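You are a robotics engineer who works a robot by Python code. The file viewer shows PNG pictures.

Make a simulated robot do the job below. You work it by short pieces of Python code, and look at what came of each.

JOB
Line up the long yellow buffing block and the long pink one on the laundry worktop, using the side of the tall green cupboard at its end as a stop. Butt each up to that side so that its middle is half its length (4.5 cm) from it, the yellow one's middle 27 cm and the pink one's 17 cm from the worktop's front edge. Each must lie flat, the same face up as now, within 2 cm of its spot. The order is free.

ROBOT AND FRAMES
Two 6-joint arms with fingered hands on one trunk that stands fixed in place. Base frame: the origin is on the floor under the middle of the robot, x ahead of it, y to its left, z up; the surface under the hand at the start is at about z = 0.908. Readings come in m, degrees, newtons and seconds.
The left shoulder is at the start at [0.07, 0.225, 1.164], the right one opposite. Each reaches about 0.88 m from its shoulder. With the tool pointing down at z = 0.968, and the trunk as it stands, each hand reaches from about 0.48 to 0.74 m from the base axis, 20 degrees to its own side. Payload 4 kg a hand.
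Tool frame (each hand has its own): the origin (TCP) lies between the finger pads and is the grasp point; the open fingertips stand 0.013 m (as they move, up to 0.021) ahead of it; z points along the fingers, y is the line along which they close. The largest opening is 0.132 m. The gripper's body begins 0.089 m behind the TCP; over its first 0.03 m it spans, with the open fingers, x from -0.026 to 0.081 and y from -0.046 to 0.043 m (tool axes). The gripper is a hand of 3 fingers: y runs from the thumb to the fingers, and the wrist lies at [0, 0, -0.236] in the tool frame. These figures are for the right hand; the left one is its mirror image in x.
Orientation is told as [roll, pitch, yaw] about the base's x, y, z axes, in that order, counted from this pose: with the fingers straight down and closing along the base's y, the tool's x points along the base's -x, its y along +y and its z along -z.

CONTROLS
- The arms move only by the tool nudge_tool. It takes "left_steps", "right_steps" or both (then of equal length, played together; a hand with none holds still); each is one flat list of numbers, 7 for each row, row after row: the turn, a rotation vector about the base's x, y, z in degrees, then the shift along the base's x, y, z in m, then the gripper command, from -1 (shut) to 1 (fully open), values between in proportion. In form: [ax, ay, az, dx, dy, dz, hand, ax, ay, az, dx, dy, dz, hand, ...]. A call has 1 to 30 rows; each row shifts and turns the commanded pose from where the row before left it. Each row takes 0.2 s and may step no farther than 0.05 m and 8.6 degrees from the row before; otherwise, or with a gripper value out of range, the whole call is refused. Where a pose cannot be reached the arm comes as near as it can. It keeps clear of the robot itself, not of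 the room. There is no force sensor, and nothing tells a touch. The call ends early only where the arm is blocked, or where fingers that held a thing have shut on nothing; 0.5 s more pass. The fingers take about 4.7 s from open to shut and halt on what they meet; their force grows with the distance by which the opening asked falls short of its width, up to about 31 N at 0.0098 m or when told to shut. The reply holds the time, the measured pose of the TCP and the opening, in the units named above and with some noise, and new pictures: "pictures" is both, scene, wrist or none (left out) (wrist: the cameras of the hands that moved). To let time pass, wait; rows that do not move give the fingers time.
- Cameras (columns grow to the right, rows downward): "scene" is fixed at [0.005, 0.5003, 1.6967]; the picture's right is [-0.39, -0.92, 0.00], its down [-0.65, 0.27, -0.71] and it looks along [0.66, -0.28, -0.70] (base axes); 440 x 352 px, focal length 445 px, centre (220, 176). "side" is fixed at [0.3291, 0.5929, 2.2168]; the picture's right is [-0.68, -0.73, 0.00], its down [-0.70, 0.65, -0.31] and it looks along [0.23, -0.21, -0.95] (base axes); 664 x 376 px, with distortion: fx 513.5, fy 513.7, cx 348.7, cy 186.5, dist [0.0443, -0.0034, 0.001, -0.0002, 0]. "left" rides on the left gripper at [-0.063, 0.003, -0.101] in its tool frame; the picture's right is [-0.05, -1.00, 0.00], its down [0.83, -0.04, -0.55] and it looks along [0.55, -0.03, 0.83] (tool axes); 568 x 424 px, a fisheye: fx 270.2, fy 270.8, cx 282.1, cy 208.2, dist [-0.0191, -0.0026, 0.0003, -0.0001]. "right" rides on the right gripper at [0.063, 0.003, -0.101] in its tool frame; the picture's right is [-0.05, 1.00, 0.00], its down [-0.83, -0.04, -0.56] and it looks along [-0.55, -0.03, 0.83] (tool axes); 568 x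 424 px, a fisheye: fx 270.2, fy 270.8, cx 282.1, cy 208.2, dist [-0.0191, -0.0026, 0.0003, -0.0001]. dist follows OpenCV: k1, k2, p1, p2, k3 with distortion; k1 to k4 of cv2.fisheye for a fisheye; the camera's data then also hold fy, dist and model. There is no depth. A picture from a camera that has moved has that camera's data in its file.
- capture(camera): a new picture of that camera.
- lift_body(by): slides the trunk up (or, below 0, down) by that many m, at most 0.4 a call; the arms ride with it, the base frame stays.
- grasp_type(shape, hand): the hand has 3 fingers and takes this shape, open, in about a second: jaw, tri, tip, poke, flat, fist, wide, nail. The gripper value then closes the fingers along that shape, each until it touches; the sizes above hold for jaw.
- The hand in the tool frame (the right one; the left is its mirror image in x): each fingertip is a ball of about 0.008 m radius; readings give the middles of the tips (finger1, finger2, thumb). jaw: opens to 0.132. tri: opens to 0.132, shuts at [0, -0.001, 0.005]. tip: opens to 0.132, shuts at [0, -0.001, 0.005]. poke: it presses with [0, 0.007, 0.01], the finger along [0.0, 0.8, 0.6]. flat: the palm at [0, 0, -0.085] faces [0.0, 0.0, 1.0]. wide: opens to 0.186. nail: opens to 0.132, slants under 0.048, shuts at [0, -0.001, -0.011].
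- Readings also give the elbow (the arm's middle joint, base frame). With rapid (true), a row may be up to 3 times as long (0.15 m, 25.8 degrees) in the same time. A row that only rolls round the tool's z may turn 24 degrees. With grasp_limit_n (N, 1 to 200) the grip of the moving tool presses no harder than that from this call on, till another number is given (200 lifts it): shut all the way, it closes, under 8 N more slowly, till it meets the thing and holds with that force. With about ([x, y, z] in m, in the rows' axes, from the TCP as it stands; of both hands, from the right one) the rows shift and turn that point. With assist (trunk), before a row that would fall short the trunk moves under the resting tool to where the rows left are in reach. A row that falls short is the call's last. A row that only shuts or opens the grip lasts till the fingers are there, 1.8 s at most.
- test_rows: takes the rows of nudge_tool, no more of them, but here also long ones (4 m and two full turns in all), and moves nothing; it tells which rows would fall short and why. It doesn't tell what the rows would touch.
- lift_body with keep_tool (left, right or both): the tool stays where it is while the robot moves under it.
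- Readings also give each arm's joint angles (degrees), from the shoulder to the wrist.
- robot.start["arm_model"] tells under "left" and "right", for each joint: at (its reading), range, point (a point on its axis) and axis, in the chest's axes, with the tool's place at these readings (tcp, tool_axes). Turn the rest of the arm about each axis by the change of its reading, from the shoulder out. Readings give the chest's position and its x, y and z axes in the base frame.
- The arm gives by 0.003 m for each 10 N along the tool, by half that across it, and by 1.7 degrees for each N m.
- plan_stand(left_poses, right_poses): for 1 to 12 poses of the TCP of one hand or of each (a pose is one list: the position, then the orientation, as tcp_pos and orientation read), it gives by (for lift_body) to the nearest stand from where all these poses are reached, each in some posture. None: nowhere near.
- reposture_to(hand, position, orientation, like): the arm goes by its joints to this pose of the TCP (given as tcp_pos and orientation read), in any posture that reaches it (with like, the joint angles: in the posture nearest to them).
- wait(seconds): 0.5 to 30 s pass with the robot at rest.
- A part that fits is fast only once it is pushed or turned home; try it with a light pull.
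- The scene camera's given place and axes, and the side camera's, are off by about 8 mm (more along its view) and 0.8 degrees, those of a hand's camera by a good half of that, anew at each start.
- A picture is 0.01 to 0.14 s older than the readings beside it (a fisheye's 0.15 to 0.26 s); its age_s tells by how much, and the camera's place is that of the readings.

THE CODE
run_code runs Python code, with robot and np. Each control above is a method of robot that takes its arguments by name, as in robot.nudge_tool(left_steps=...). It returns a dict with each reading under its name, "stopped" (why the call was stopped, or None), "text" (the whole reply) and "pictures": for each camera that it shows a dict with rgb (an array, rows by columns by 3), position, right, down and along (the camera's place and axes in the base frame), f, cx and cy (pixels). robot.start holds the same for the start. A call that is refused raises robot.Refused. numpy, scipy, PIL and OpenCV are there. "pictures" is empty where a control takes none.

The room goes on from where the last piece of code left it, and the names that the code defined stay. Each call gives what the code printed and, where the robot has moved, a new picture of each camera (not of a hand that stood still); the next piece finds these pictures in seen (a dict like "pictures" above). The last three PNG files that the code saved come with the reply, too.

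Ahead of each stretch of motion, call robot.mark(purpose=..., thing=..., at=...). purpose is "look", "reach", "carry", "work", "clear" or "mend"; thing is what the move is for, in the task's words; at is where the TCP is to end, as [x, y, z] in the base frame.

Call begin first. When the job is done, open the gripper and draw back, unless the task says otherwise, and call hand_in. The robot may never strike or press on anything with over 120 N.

Request:
begin()

```text
The code runs in /workdir/runs/start0.
time: 0.0
left_tcp_pos: [0.6637, 0.2257, 1.1144]
left_orientation: [0.0, -0.5, -0.1]
left_grip_width: 0.132
left_shape: jaw
left_fingertips: [[-0.0113, 0.0744, 0.0055], [0.0123, 0.0744, 0.0051], [0.0, -0.0752, 0.0038]]
left_joint angles: [136.0, 0.0, 0.0, 53.4, 0.0, -80.9, 89.9]
left_elbow: [0.3162, 0.225, 1.3733]
right_tcp_pos: [0.6634, -0.2252, 1.116]
right_orientation: [0.0, -0.6, 0.0]
right_grip_width: 0.1321
right_shape: jaw
right_fingertips: [[0.0122, 0.0735, 0.0049], [-0.0119, 0.0733, 0.0052], [-0.0002, -0.0746, 0.0039]]
right_joint angles: [135.9, 0.0, 0.0, 53.1, 0.0, -81.2, -90.0]
right_elbow: [0.3138, -0.2254, 1.3759]
trunk travel left (down, up): [-0.697, 0.143]
chest position: [0.0229, -0.0005, 1.1635]
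chest axes: [[0.9998, 0.0, -0.0193], [0.0, 1.0, 0.0], [0.0193, 0.0, 0.9998]]
at 0 s; pictures: scene, right, left, side
```

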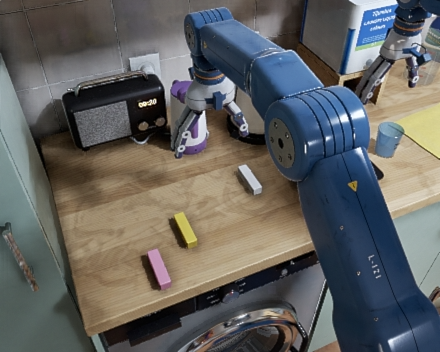

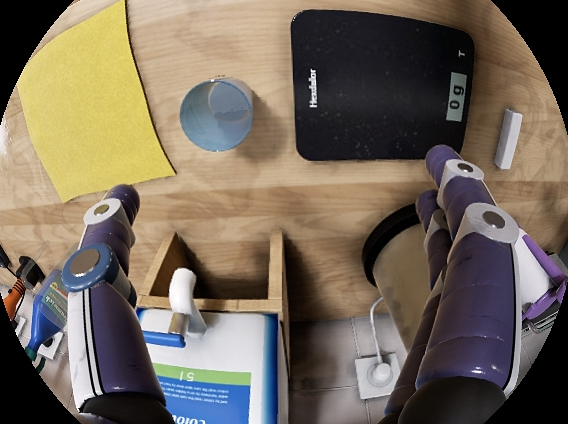

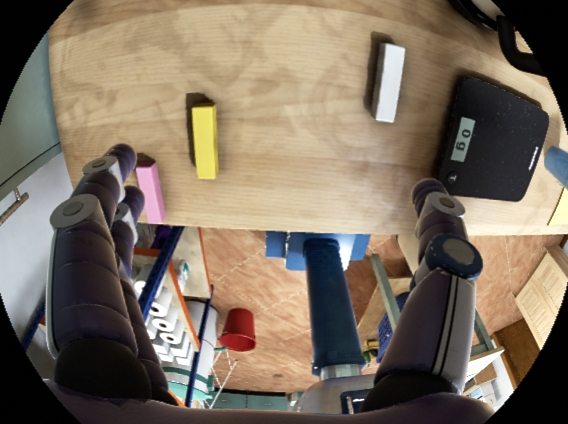

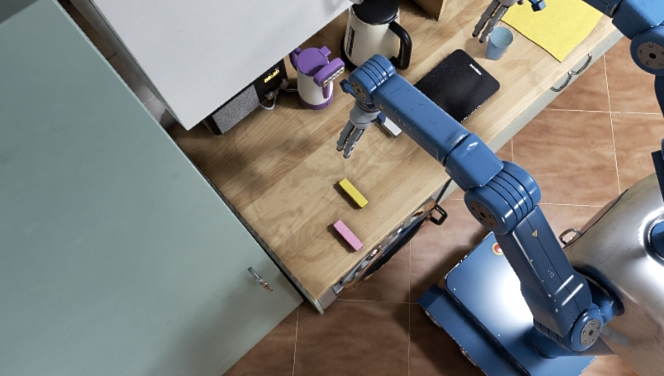

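```python
import cv2, json
from PIL import Image
S=robot.start
print(S.keys())
for k,p in S['pictures'].items():
    print(k,{a:(b if a!='rgb' else b.shape) for a,b in p.items()})
print(S['arm_model'])
def up(p,name,box=None,s=3):
    im=Image.fromarray(p['rgb'])
    if box: im=im.crop(box)
    im=im.resize((im.width*s,im.height*s),Image.BICUBIC); im.save(name)
up(S['pictures']['scene'],'a.png',None,3)
up(S['pictures']['side'],'b.png',None,2)
up(S['pictures']['left'],'c.png',None,2)
```

```text
dict_keys(['stopped', 'text', 'time', 'left_tcp_pos', 'left_orientation', 'left_grip_width', 'left_shape', 'left_fingertips', 'left_joint angles', 'left_elbow', 'right_tcp_pos', 'right_orientation', 'right_grip_width', 'right_shape', 'right_fingertips', 'right_joint angles', 'right_elbow', 'trunk travel left (down, up)', 'chest position', 'chest axes', 'pictures', 'arm_model'])
scene {'position': array([0.005 , 0.5003, 1.6967]), 'right': array([-0.3882, -0.9216,  0.    ]), 'down': array([-0.648 ,  0.2729, -0.711 ]), 'along': array([ 0.6553, -0.276 , -0.7032]), 'f': 444.7, 'cx': 220.0, 'cy': 176.0, 'age_s': 0.091, 'rgb': (352, 440, 3)}
right {'position': array([ 0.6002, -0.2217,  1.2164]), 'right': array([5.390e-02, 9.985e-01, 5.000e-04]), 'down': array([ 0.8256, -0.0448,  0.5626]), 'along': array([ 0.5618, -0.03  , -0.8267]), 'f': 270.2, 'cx': 282.1, 'cy': 208.2, 'fy': 270.8, 'dist': array([-0.0191, -0.0026,  0.0003, -0.0001]), 'model': 'fisheye', 'age_s': 0.184, 'rgb': (424, 568, 3)}
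left {'position': array([0.7252, 0.2276, 1.2158]), 'right': array([ 0.051 , -0.9987,  0.0011]), 'down': array([-0.8352, -0.042 ,  0.5483]), 'along': array([-0.5476, -0.0289, -0.8363]), 'f': 270.2, 'cx': 282.1, 'cy': 208.2, 'fy': 270.8, 'dist': array([-0.0191, -0.0026,  0.0003, -0.0001]), 'model': 'fisheye', 'age_s': 0.215, 'rgb': (424, 568, 3)}
side {'position': array([0.3291, 0.5929, 2.2168]), 'right': array([-0.6791, -0.7341,  0.    ]), 'down': array([-0.698 ,  0.6457, -0.3097]), 'along': array([ 0.2273, -0.2103, -0.9508]), 'f': 513.5, 'cx': 348.7, 'cy': 186.5, 'fy': 513.7, 'dist': array([ 0.0443, -0.0034,  0.001 , -0.0002,  0.    ]), 'model': 'radial', 'age_s': 0.073, 'rgb': (376, 664, 3)}
{'left': {'at': [136.01, 0.04, 0.0, 53.44, 0.0, -80.95, 89.93], 'range': [[-66.0, 170.0], [-23.0, 147.0], [0.0, 0.0], [2.0, 144.0], [-164.0, 164.0], [-115.0, 115.0], [-172.0, 172.0]], 'point': [[0.0475, 0.155, 0.0014], [0.0475, 0.225, 0.0014], [0.1133, 0.2251, 0.0723], [0.289, 0.2252, 0.2173], [0.3933, 0.2253, 0.2359], [0.6078, 0.2254, 0.2121], [0.6104, 0.2253, 0.1572]], 'axis': [[0.0, -1.0, 0.0], [-0.7327, 0.0, 0.6805], [0.0, 0.0, 0.0], [-0.0005, 1.0, -0.0005], [-0.9939, -0.0004, 0.1101], [0.0005, -1.0, 0.0005], [-0.0476, 0.0005, 0.9989]], 'slides': [False, False, False, False, False, False, False], 'tcp': [0.619, 0.2253, -0.0239], 'tool_axes': [[-0.9989, 0.0008, -0.0476], [0.0008, 1.0, -0.0004], [0.0476, -0.0005, -0.9989]]}, 'right': {'at': [135.9, -0.02, 0.0, 53.13, 0.02, -81.17, -89.98], 'range': [[-66.0, 170.0], [-23.0, 147.0], [0.0, 0.0], [2.0, 144.0], [-164.0, 164.0], [-115.0, 115.0], [-172.0, 172.0]], 'point': [[0.0475, -0.155, 0.0014], [0.0475, -0.225, 0.0014], [0.1135, -0.225, 0.0721], [0.2894, -0.2249, 0.2168], [0.3936, -0.2249, 0.2358], [0.6082, -0.2248, 0.2128], [0.6108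, -0.2248, 0.1579]], 'axis': [[0.0, -1.0, 0.0], [0.7315, 0.0, -0.6819], [0.0, 0.0, 0.0], [-0.0002, 1.0, -0.0002], [0.9943, 0.0002, -0.1066], [0.0002, -1.0, -0.0001], [0.0473, 0.0001, -0.9989]], 'slides': [False, False, False, False, False, False, False], 'tcp': [0.6194, -0.2248, -0.0233], 'tool_axes': [[-0.9989, 0.0002, -0.0473], [0.0002, 1.0, 0.0001], [0.0473, 0.0001, -0.9989]]}}
at 0 s; pictures: a.png, b.png, c.png
```

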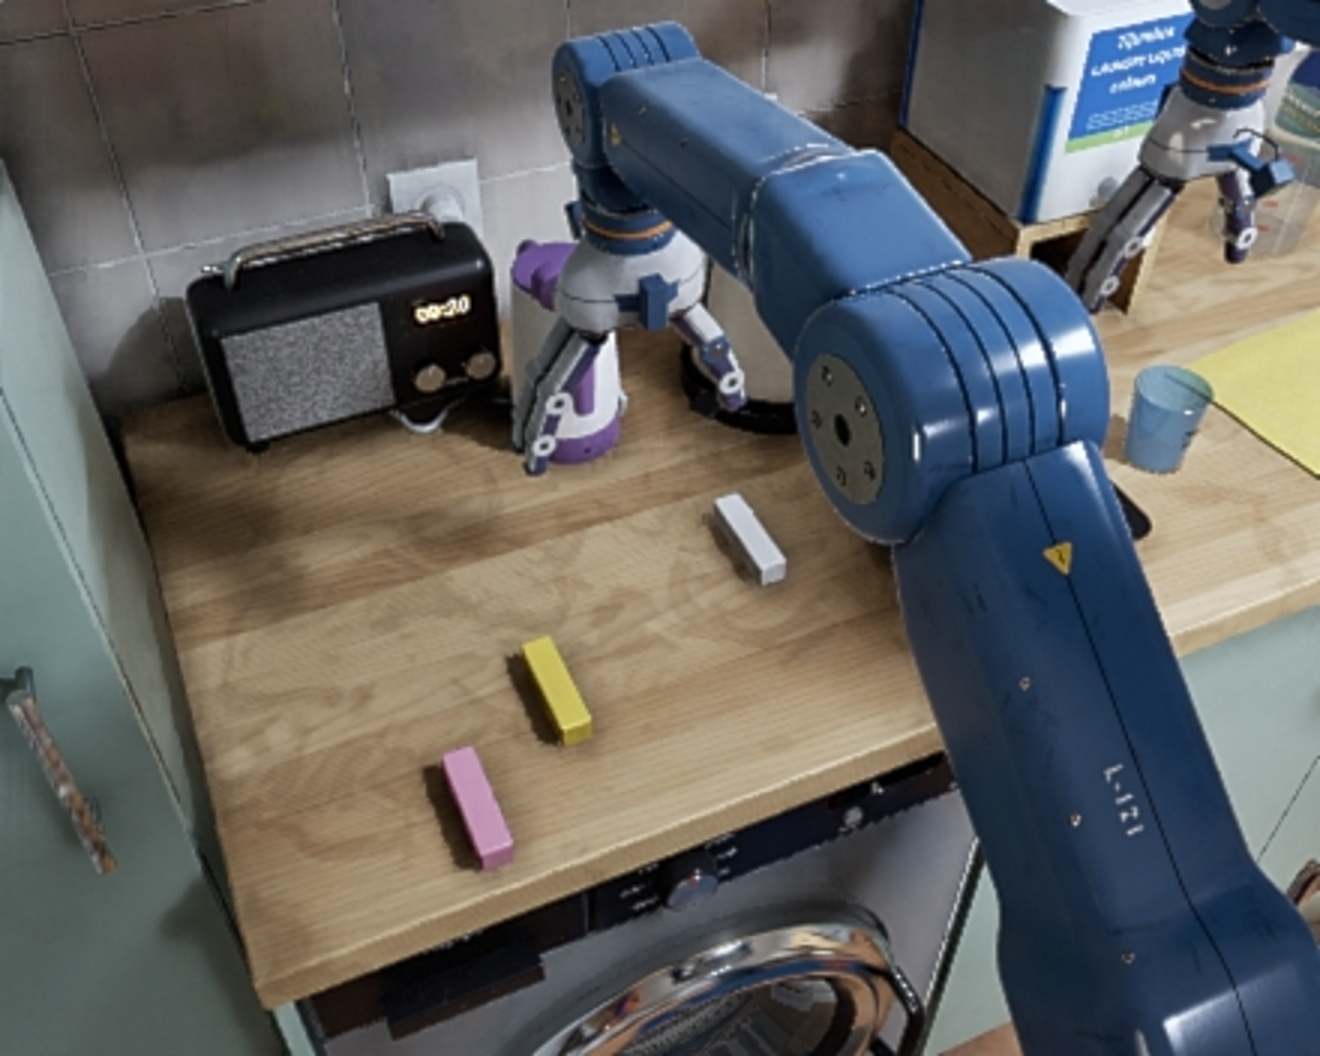

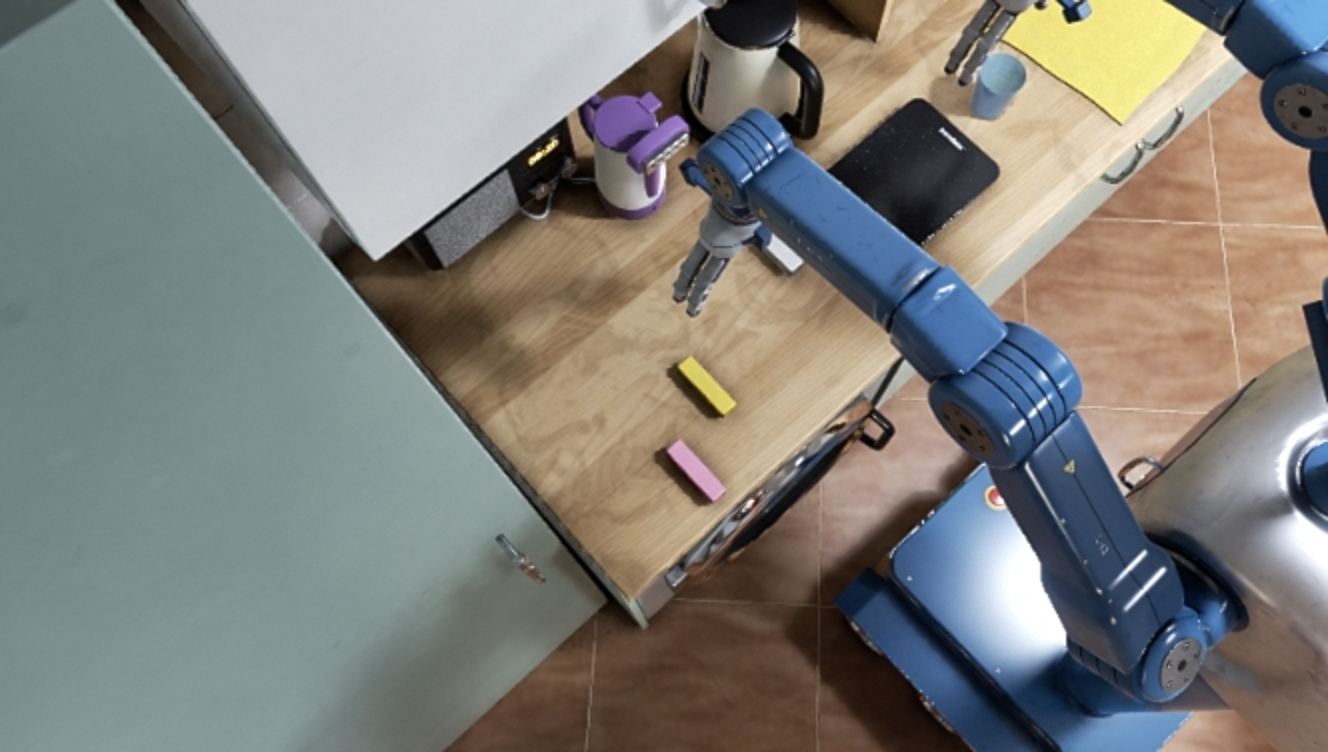

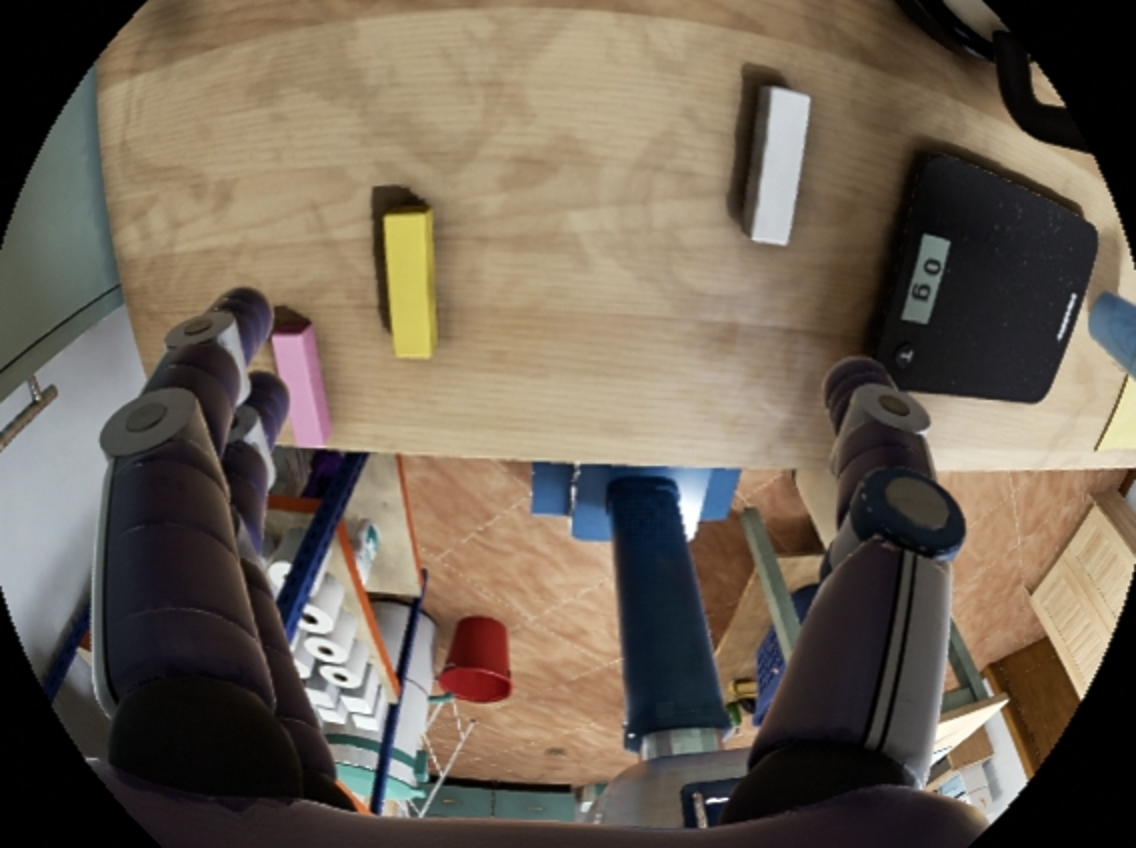

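```python
def ray(p,u,v):
    uv=np.array([[[u,v]]],float)
    K=np.array([[p['f'],0,p['cx']],[0,p.get('fy',p['f']),p['cy']],[0,0,1]])
    if p.get('model')=='fisheye':
        xd=(u-p['cx'])/p['f']; yd=(v-p['cy'])/p['fy']; rd=np.hypot(xd,yd); th=rd; k=p['dist']
        for _ in range(30): th=rd/(1+k[0]*th**2+k[1]*th**4+k[2]*th**6+k[3]*th**8)
        c=np.array([xd/rd*np.sin(th),yd/rd*np.sin(th),np.cos(th)])
    elif 'dist' in p:
        n=cv2.undistortPoints(uv,K,np.array(p['dist']))[0,0]; c=np.array([n[0],n[1],1])
    else:
        c=np.array([(u-p['cx'])/p['f'],(v-p['cy'])/p['f'],1])
    d=c[0]*np.array(p['right'])+c[1]*np.array(p['down'])+c[2]*np.array(p['along'])
    return d/np.linalg.norm(d)
def onz(p,u,v,z):
    d=ray(p,u,v); o=np.array(p['position']); return o+d*(z-o[2])/d[2]
def proj(p,X):
    X=np.array(X,float)-p['position']; c=np.array([X@p['right'],X@p['down'],X@p['along']])
    if p.get('model')=='fisheye':
        r=np.hypot(c[0],c[1]); th=np.arctan2(r,c[2]);k=p['dist']; td=th*(1+k[0]*th**2+k[1]*th**4+k[2]*th**6+k[3]*th**8)
        return np.array([p['cx']+p['f']*td*c[0]/r,p['cy']+p['fy']*td*c[1]/r])
    x,y=c[0]/c[2],c[1]/c[2]
    if 'dist' in p:
        k1,k2,p1,p2,k3=p['dist'];r2=x*x+y*y;m=1+k1*r2+k2*r2**2+k3*r2**3
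        x,y=x*m+2*p1*x*y+p2*(r2+2*x*x),y*m+p1*(r2+2*y*y)+2*p2*x*y
    return np.array([p['cx']+p['f']*x,p['cy']+p.get('fy',p['f'])*y])
def tri(obs):
    A=np.zeros((3,3));b=np.zeros(3)
    for p,u,v in obs:
        d=ray(p,u,v);M=np.eye(3)-np.outer(d,d);A+=M;b+=M@p['position']
    X=np.linalg.solve(A,b)
    return X,[np.round(proj(p,X)-[u,v],1) for p,u,v in obs]
def zoom(p,name,box,s=8,step=10):
    # pixel centre coordinates: integer u is at the pixel's centre
    x0,y0,x1,y1=box
    im=cv2.resize(np.ascontiguousarray(p['rgb'][y0:y1,x0:x1]),None,fx=s,fy=s,interpolation=cv2.INTER_CUBIC)
    for u in range((x0+step-1)//step*step,x1,step):
        X=int((u-x0+.5)*s); cv2.line(im,(X,0),(X,8),(255,0,0),1); cv2.putText(im,str(u),(X-12,20),0,.4,(255,0,0),1)
        for v in range((y0+step-1)//step*step,y1,step):
            cv2.circle(im,(X,int((v-y0+.5)*s)),1,(0,255,255),-1)
    for v in range((y0+step-1)//step*step,y1,step):
        Y=int((v-y0+.5)*s); cv2.line(im,(0,Y),(8,Y),(255,0,0),1); cv2.putText(im,str(v),(10,Y+4),0,.4,(255,0,0),1)
    Image.fromarray(im).save(name)
def avg(cam,n=6):
    ps=[robot.capture(camera=cam)['pictures'][cam] for _ in range(n)]
    p=dict(ps[-1]); p['rgb']=np.mean([q['rgb'].astype(float) for q in ps],0).round().astype(np.uint8)
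    for k in ['position','right','down','along']: p[k]=np.mean([q[k] for q in ps],0)
    return p
P0={c:avg(c,4) for c in ['scene','side','left']}
zoom(P0['scene'],'a.png',(60,195,220,345),7)
zoom(P0['side'],'b.png',(240,160,400,320),7)
zoom(P0['left'],'c.png',(100,80,250,240),7)
```

```text
at 0 s; pictures: a.png, b.png, c.png
```

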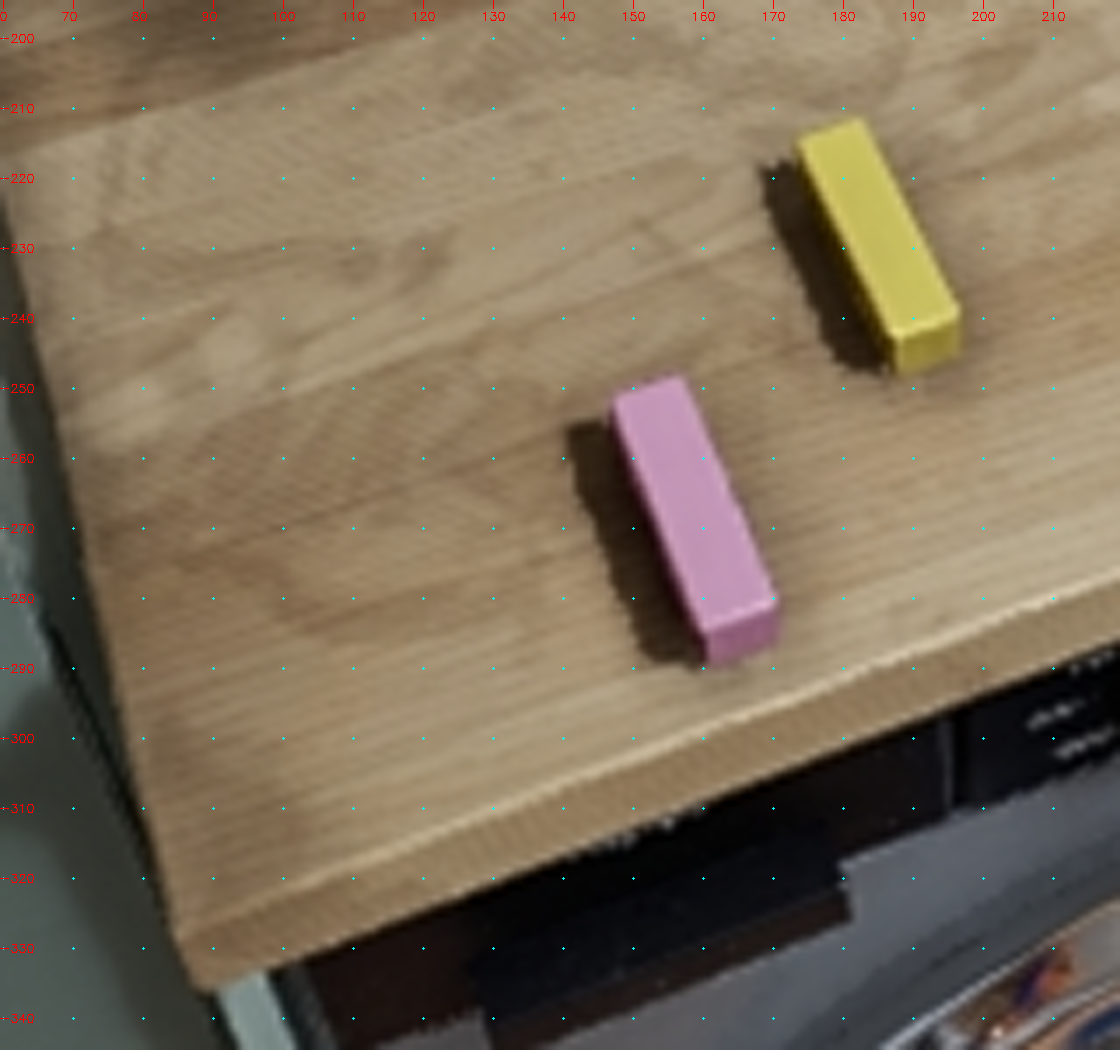

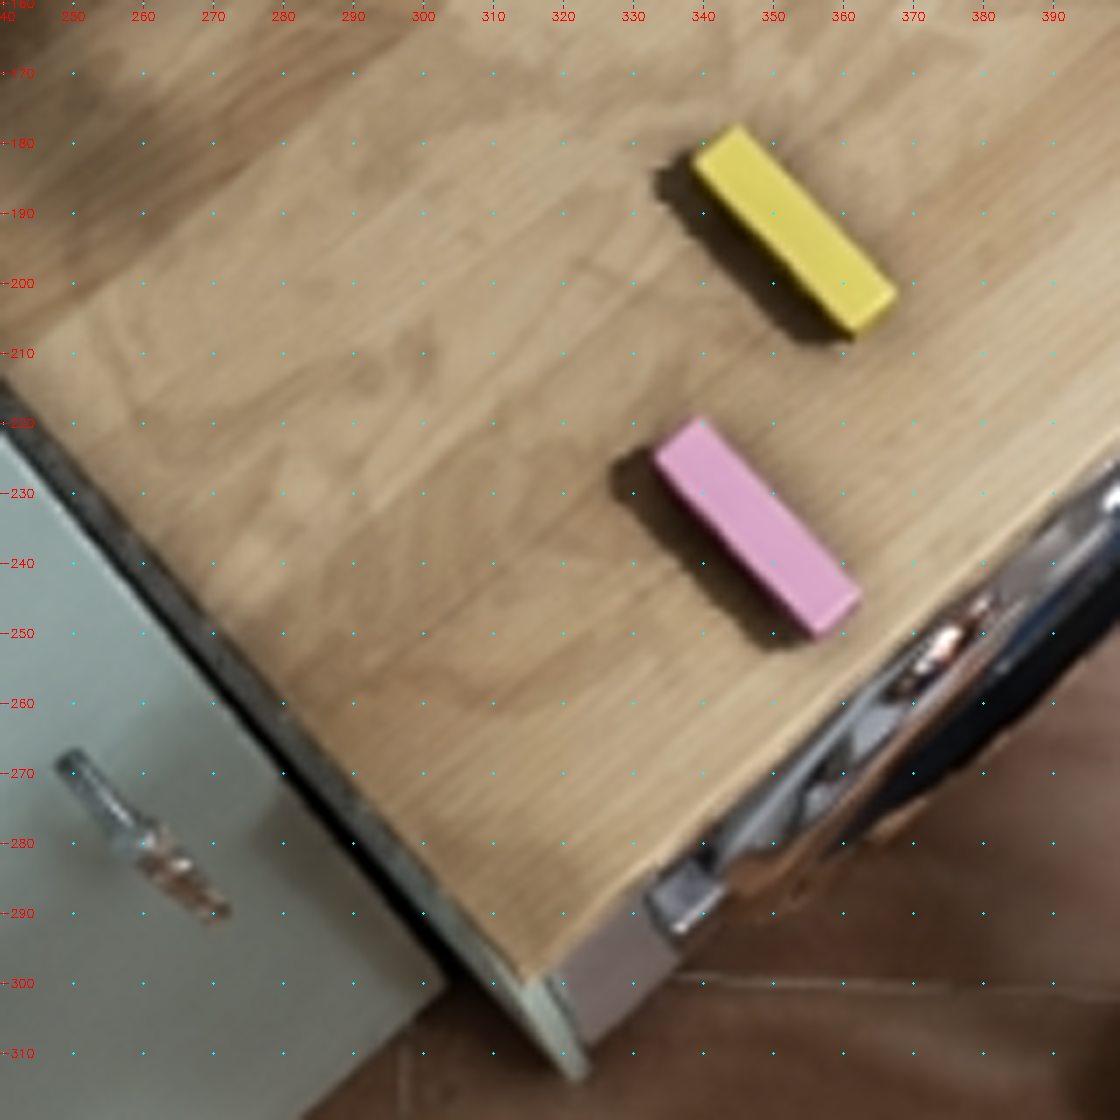

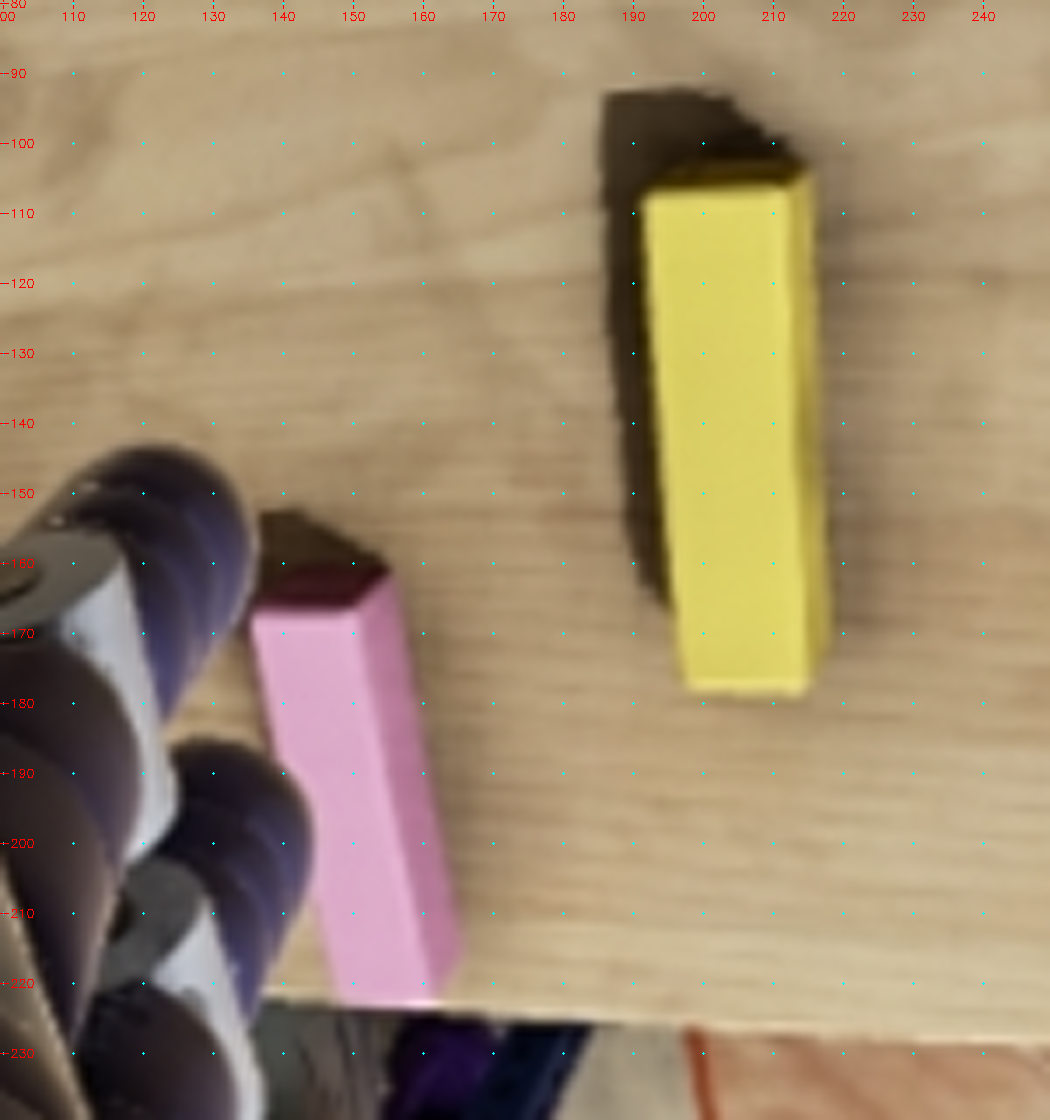

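```python
C={'Y':{'scene':[(173.3,214.5),(182.5,211.3),(196.7,238.8),(187.2,242.5)],'side':[(338.5,182.5),(345,177.2),(367.7,201.5),(361.5,207.3)],'left':[(191.3,107.5),(212,106.7),(214.8,178.8),(197.5,178.3)]},
'P':{'scene':[(146.8,251.3),(156.8,248),(170.6,280.3),(160.3,284.2)],'side':[(332.8,224.5),(339.6,219),(362.5,244.5),(356.2,250.7)],'left':[(135.3,167),(150.5,167),(161.8,223.3),(148,223)]}}
np.set_printoptions(precision=4,suppress=True,linewidth=160)
for b in C:
    for i in range(4):
        print(b,i,*tri([(P0[c],*C[b][c][i]) for c in C[b]]))
    for c in C[b]:
        Q=np.array([onz(P0[c],*uv,0.932) for uv in C[b][c]]); d=(Q[0]+Q[1]-Q[2]-Q[3])/2
        print(c,Q.mean(0),np.linalg.norm(d),np.degrees(np.arctan2(d[1],d[0])),np.linalg.norm((Q[0]+Q[3]-Q[1]-Q[2])/2))
print(tri([(P0['scene'],85,328.5),(P0['side'],314.5,300)]))
for c,L in {'scene':[(85,328.5),(150,303),(218,277.5),(60,222),(70,264)],'side':[(314.5,300),(360,258),(399,223),(240,213),(280,260)],'left':[(140,222.5),(200,226),(250,228.5),(350,233),(420,234),(530,234)]}.items():
    for uv in L: print(c,uv,onz(P0[c],*uv,0.908))
zoom(P0['scene'],'a.png',(0,40,150,352),4,20)
zoom(P0['left'],'b.png',(0,10,150,260),5)
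zoom(P0['side'],'c.png',(20,0,340,330),4,20)
```

```text
Y 0 [0.6632 0.3291 0.915 ] [array([ 4.4, -2.8]), array([-2.3,  3.9]), array([-0.3, -1.5])]
Y 1 [0.6635 0.3055 0.9142] [array([ 4.8, -2.5]), array([-2.3,  3.5]), array([-1.3, -1.6])]
Y 2 [0.5725 0.3061 0.9189] [array([ 4.4, -2.3]), array([-1.8,  2.8]), array([-1.7, -1.4])]
Y 3 [0.572  0.3289 0.9181] [array([ 4.2, -2.4]), array([-1.8,  2.9]), array([-1.2, -1.3])]
scene [0.6028 0.3325 0.932 ] 0.08522176212985517 1.544114541408562 0.022166331175918437
side [0.6173 0.3106 0.932 ] 0.09008282478170619 -1.2338973017633605 0.022604940725253934
left [0.6213 0.3115 0.932 ] 0.0877026949105379 -0.2327517045302173 0.02284523941923126
P 0 [0.5871 0.4165 0.9171] [array([ 3.8, -3.3]), array([-1.8,  3.9]), array([ 0.4, -1. ])]
P 1 [0.5867 0.3936 0.9164] [array([ 4.1, -3. ]), array([-1.9,  3.7]), array([-0.2, -1.1])]
P 2 [0.4971 0.3936 0.9186] [array([ 3.5, -2.8]), array([-1.2,  3.1]), array([-0.5, -1.1])]
P 3 [0.4963 0.4164 0.9196] [array([ 3.1, -2.8]), array([-1.2,  3. ]), array([-0.1, -0.8])]
scene [0.528  0.4158 0.932 ] 0.08585578800363775 1.5236315437780275 0.021566668579455404
side [0.5433 0.3982 0.932 ] 0.08952799361875027 -1.4399502116187115 0.022594525594554427
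left [0.5487 0.3968 0.932 ] 0.08753098788305096 -0.517059472817607 0.023029984825130023
(array([0.4825, 0.5759, 0.8801]), [array([ 4.1, -2.7]), array([-1.9,  3. ])])
scene (85, 328.5) [0.4638 0.5814 0.908 ]
scene (150, 303) [0.4674 0.4542 0.908 ]
scene (218, 277.5) [0.469  0.3093 0.908 ]
scene (60, 222) [0.7441 0.5854 0.908 ]
scene (70, 264) [0.62   0.5834 0.908 ]
side (314.5, 300) [0.4815 0.5681 0.908 ]
side (360, 258) [0.481  0.4129 0.908 ]
side (399, 223) [0.4788 0.2749 0.908 ]
side (240, 213) [0.7824 0.563  0.908 ]
side (280, 260) [0.6163 0.5664 0.908 ]
left (140, 222.5) [0.4856 0.4391 0.908 ]
left (200, 226) [0.4863 0.3364 0.908 ]
left (250, 228.5) [0.4864 0.2614 0.908 ]
left (350, 233) [0.4847 0.1137 0.908 ]
left (420, 234) [ 0.485  -0.0091  0.908 ]
left (530, 234) [ 0.4828 -0.3395  0.908 ]
at 0 s; pictures: a.png, b.png, c.png
```

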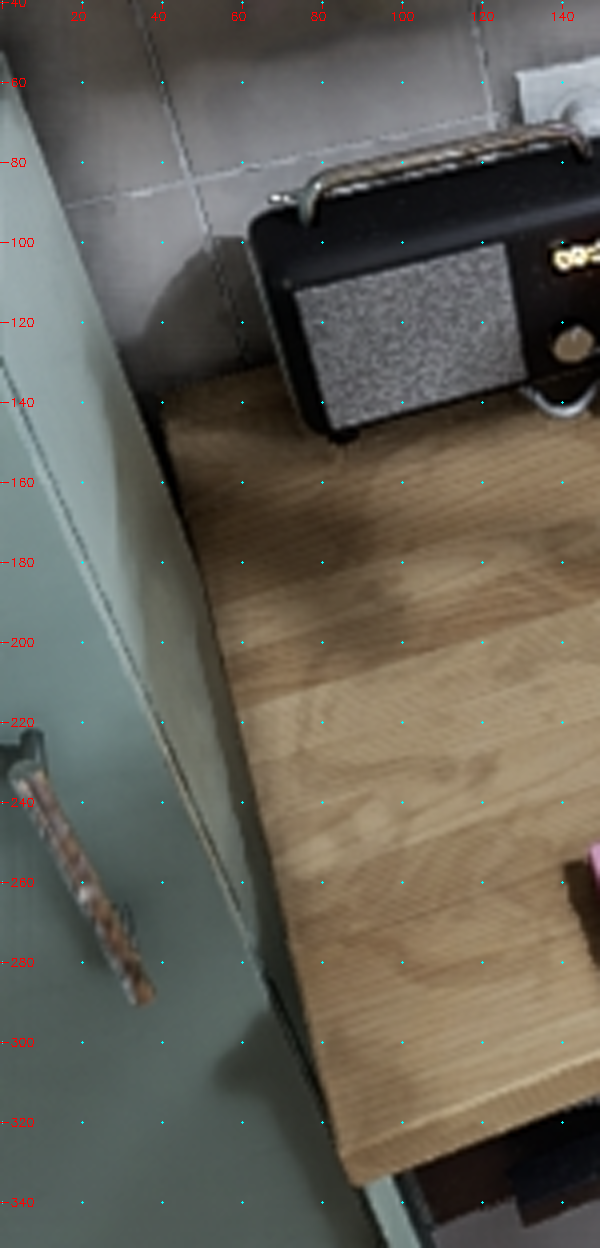

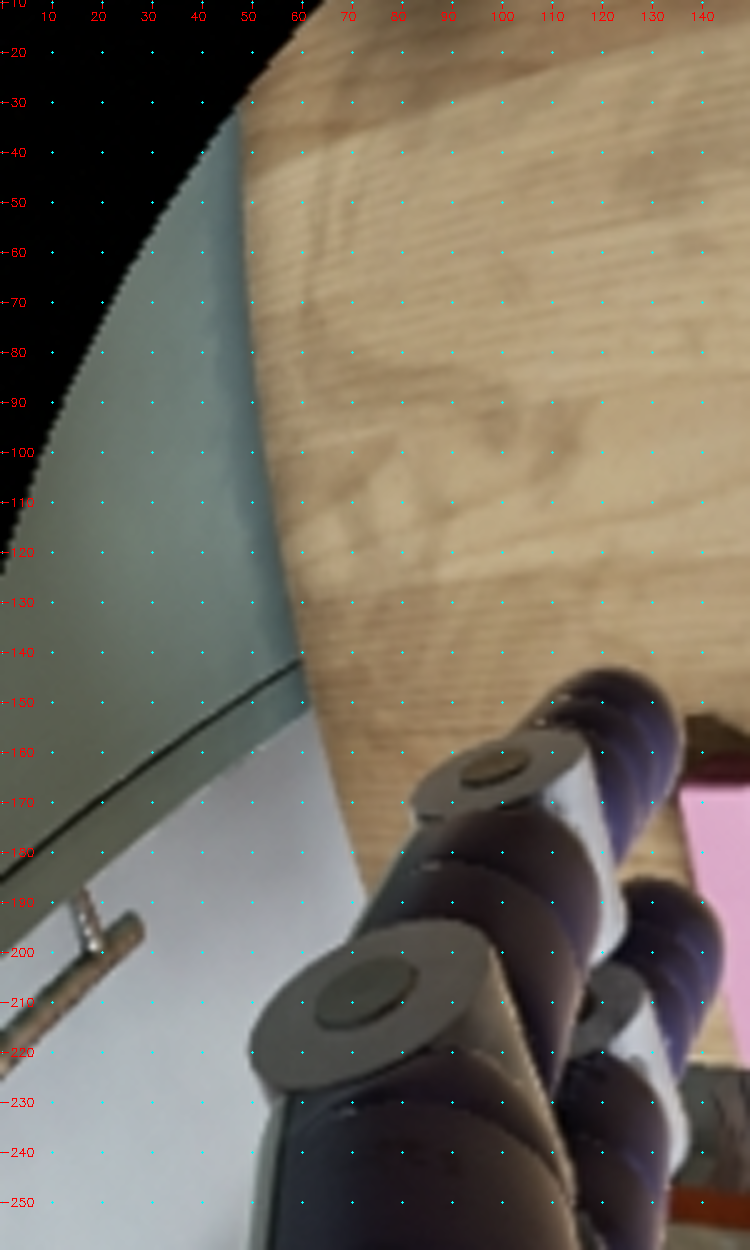

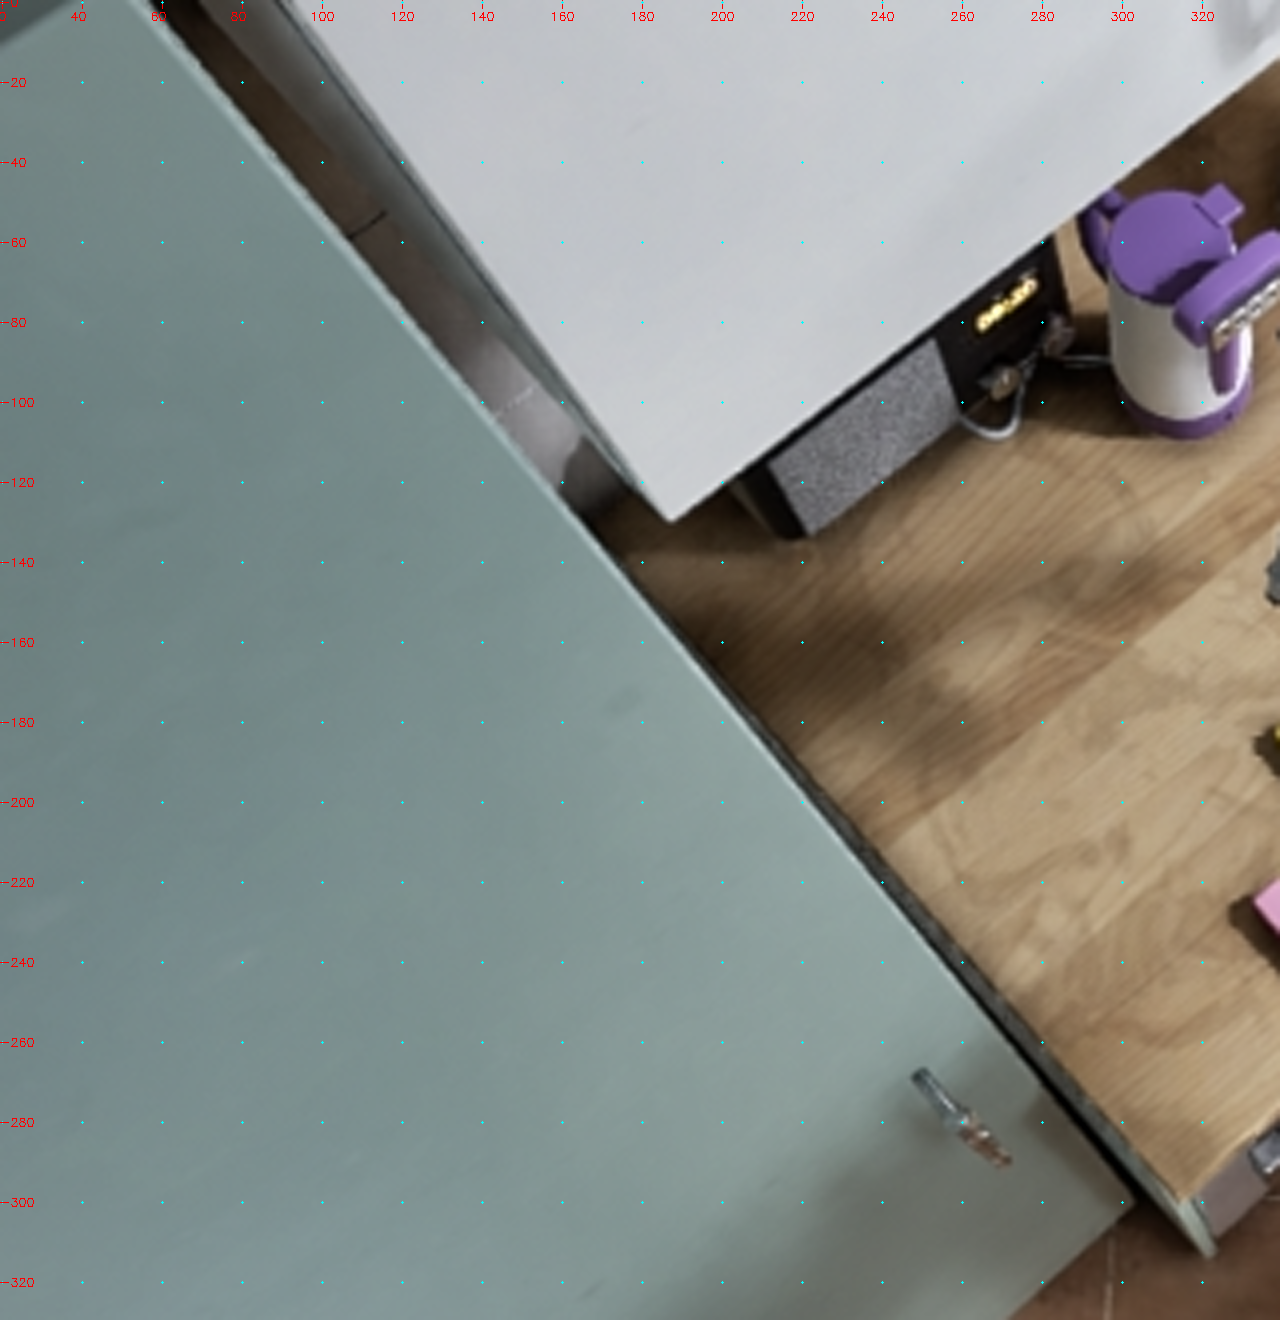

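```python
from scipy.ndimage import map_coordinates, gaussian_filter1d
def edge_pts(p,a,b,n=10,hw=3,mode='grad',sign=0):
    a=np.array(a,float);b=np.array(b,float);t=(b-a)/np.linalg.norm(b-a);nr=np.array([-t[1],t[0]])
    im=p['rgb'].astype(float);out=[]
    s=np.arange(-hw,hw+.01,.1)
    for f in np.linspace(0,1,n):
        c=a+(b-a)*f
        prof=np.zeros((len(s),3))
        for o in np.arange(-2,2.1,.5):
            q=c+o*t+s[:,None]*nr
            for k in range(3): prof[:,k]+=map_coordinates(im[:,:,k],[q[:,1],q[:,0]],order=1,mode='nearest')
        if mode=='grad':
            g=gaussian_filter1d(prof,5,axis=0,order=1,mode='nearest')
            m=np.linalg.norm(g,axis=1) if sign==0 else sign*g.sum(1)
        else: m=-gaussian_filter1d(prof.sum(1),3,mode='nearest')
        out.append(c+s[np.argmax(m)]*nr)
    return np.array(out)
for uv in edge_pts(P0['side'],(242,223.5),(298,293),8,2.5): print('side door edge',uv,onz(P0['side'],*uv,.908))
for uv in edge_pts(P0['side'],(242,215.5),(310,294.5),8,2): print('side top edge',uv,onz(P0['side'],*uv,.908))
for uv in edge_pts(P0['left'],(47,40),(52,95),4,3).tolist()+edge_pts(P0['left'],(53,105),(72,187),5,3).tolist(): print('left top edge',np.array(uv),onz(P0['left'],*uv,.908))
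for nm,pts in (('gap',edge_pts(P0['left'],(4,182.5),(56,144),6,3,'dark')),('front',edge_pts(P0['left'],(4,194),(58,154),6,3))):
    for uv in pts:
        d=ray(P0['left'],*uv);o=P0['left']['position'];print(nm,uv,o+d*(0.585-o[1])/d[1])
zoom(P0['scene'],'a.png',(155,0,275,170),7)
zoom(P0['side'],'b.png',(320,40,450,170),8)
zoom(P0['left'],'c.png',(360,30,480,230),6)
```

```text
side door edge [241.6885 223.751 ] [0.7568 0.5781 0.908 ]
side door edge [249.8443 233.5541] [0.7221 0.5791 0.908 ]
side door edge [257.9221 243.4199] [0.6878 0.5803 0.908 ]
side door edge [266.     253.2857] [0.6539 0.5815 0.908 ]
side door edge [274.0779 263.1515] [0.6204 0.5827 0.908 ]
side door edge [282.0779 273.0801] [0.5873 0.5841 0.908 ]
side door edge [290.1557 282.9459] [0.5546 0.5852 0.908 ]
side door edge [298.1557 292.8745] [0.5224 0.5865 0.908 ]
side top edge [241.9242 215.5652] [0.7736 0.5637 0.908 ]
side top edge [251.7143 226.7857] [0.7327 0.5641 0.908 ]
side top edge [261.5802 237.941 ] [0.6925 0.5642 0.908 ]
side top edge [271.3702 249.1614] [0.6527 0.5646 0.908 ]
side top edge [280.9329 260.5776] [0.6135 0.5657 0.908 ]
side top edge [290.5714 271.9286] [0.5749 0.5664 0.908 ]
side top edge [300.5131 283.0186] [0.5368 0.5662 0.908 ]
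side top edge [310.5305 294.0433] [0.4991 0.5657 0.908 ]
left top edge [48.2947 39.8823] [0.7919 0.5633 0.908 ]
left top edge [48.5671 58.3424] [0.7627 0.5643 0.908 ]
left top edge [49.935  76.7029] [0.7337 0.5643 0.908 ]
left top edge [51.9004 95.0091] [0.7047 0.5646 0.908 ]
left top edge [ 53.4871 104.8871] [0.6888 0.5642 0.908 ]
left top edge [ 56.8732 125.7032] [0.6552 0.5647 0.908 ]
left top edge [ 60.8439 146.3837] [0.6207 0.5659 0.908 ]
left top edge [ 66.2758 166.7257] [0.5853 0.5653 0.908 ]
left top edge [ 72.1948 186.9549] [0.548  0.5654 0.908 ]
gap [  3.762  182.1785] [0.6234 0.585  1.0265]
gap [ 13.805  173.9963] [0.6235 0.585  1.0043]
gap [ 24.1455 166.2159] [0.6233 0.585  0.9807]
gap [ 34.605  158.5963] [0.6233 0.585  0.9558]
gap [ 45.243  151.2178] [0.6233 0.585  0.9293]
gap [ 56.0595 144.0804] [0.6232 0.585  0.9008]
front [  5.4285 195.9285] [0.6059 0.585  1.0322]
front [ 15.5143 186.9643] [0.606  0.585  1.0091]
front [ 25.9571 178.4821] [0.6057 0.585  0.9846]
front [ 36.3405 169.9196] [0.6062 0.585  0.9589]
front [ 47.081  161.8393] [0.6061 0.585  0.9314]
front [ 57.881  153.8393] [0.6065 0.585  0.9021]
at 0 s; pictures: a.png, b.png, c.png
```

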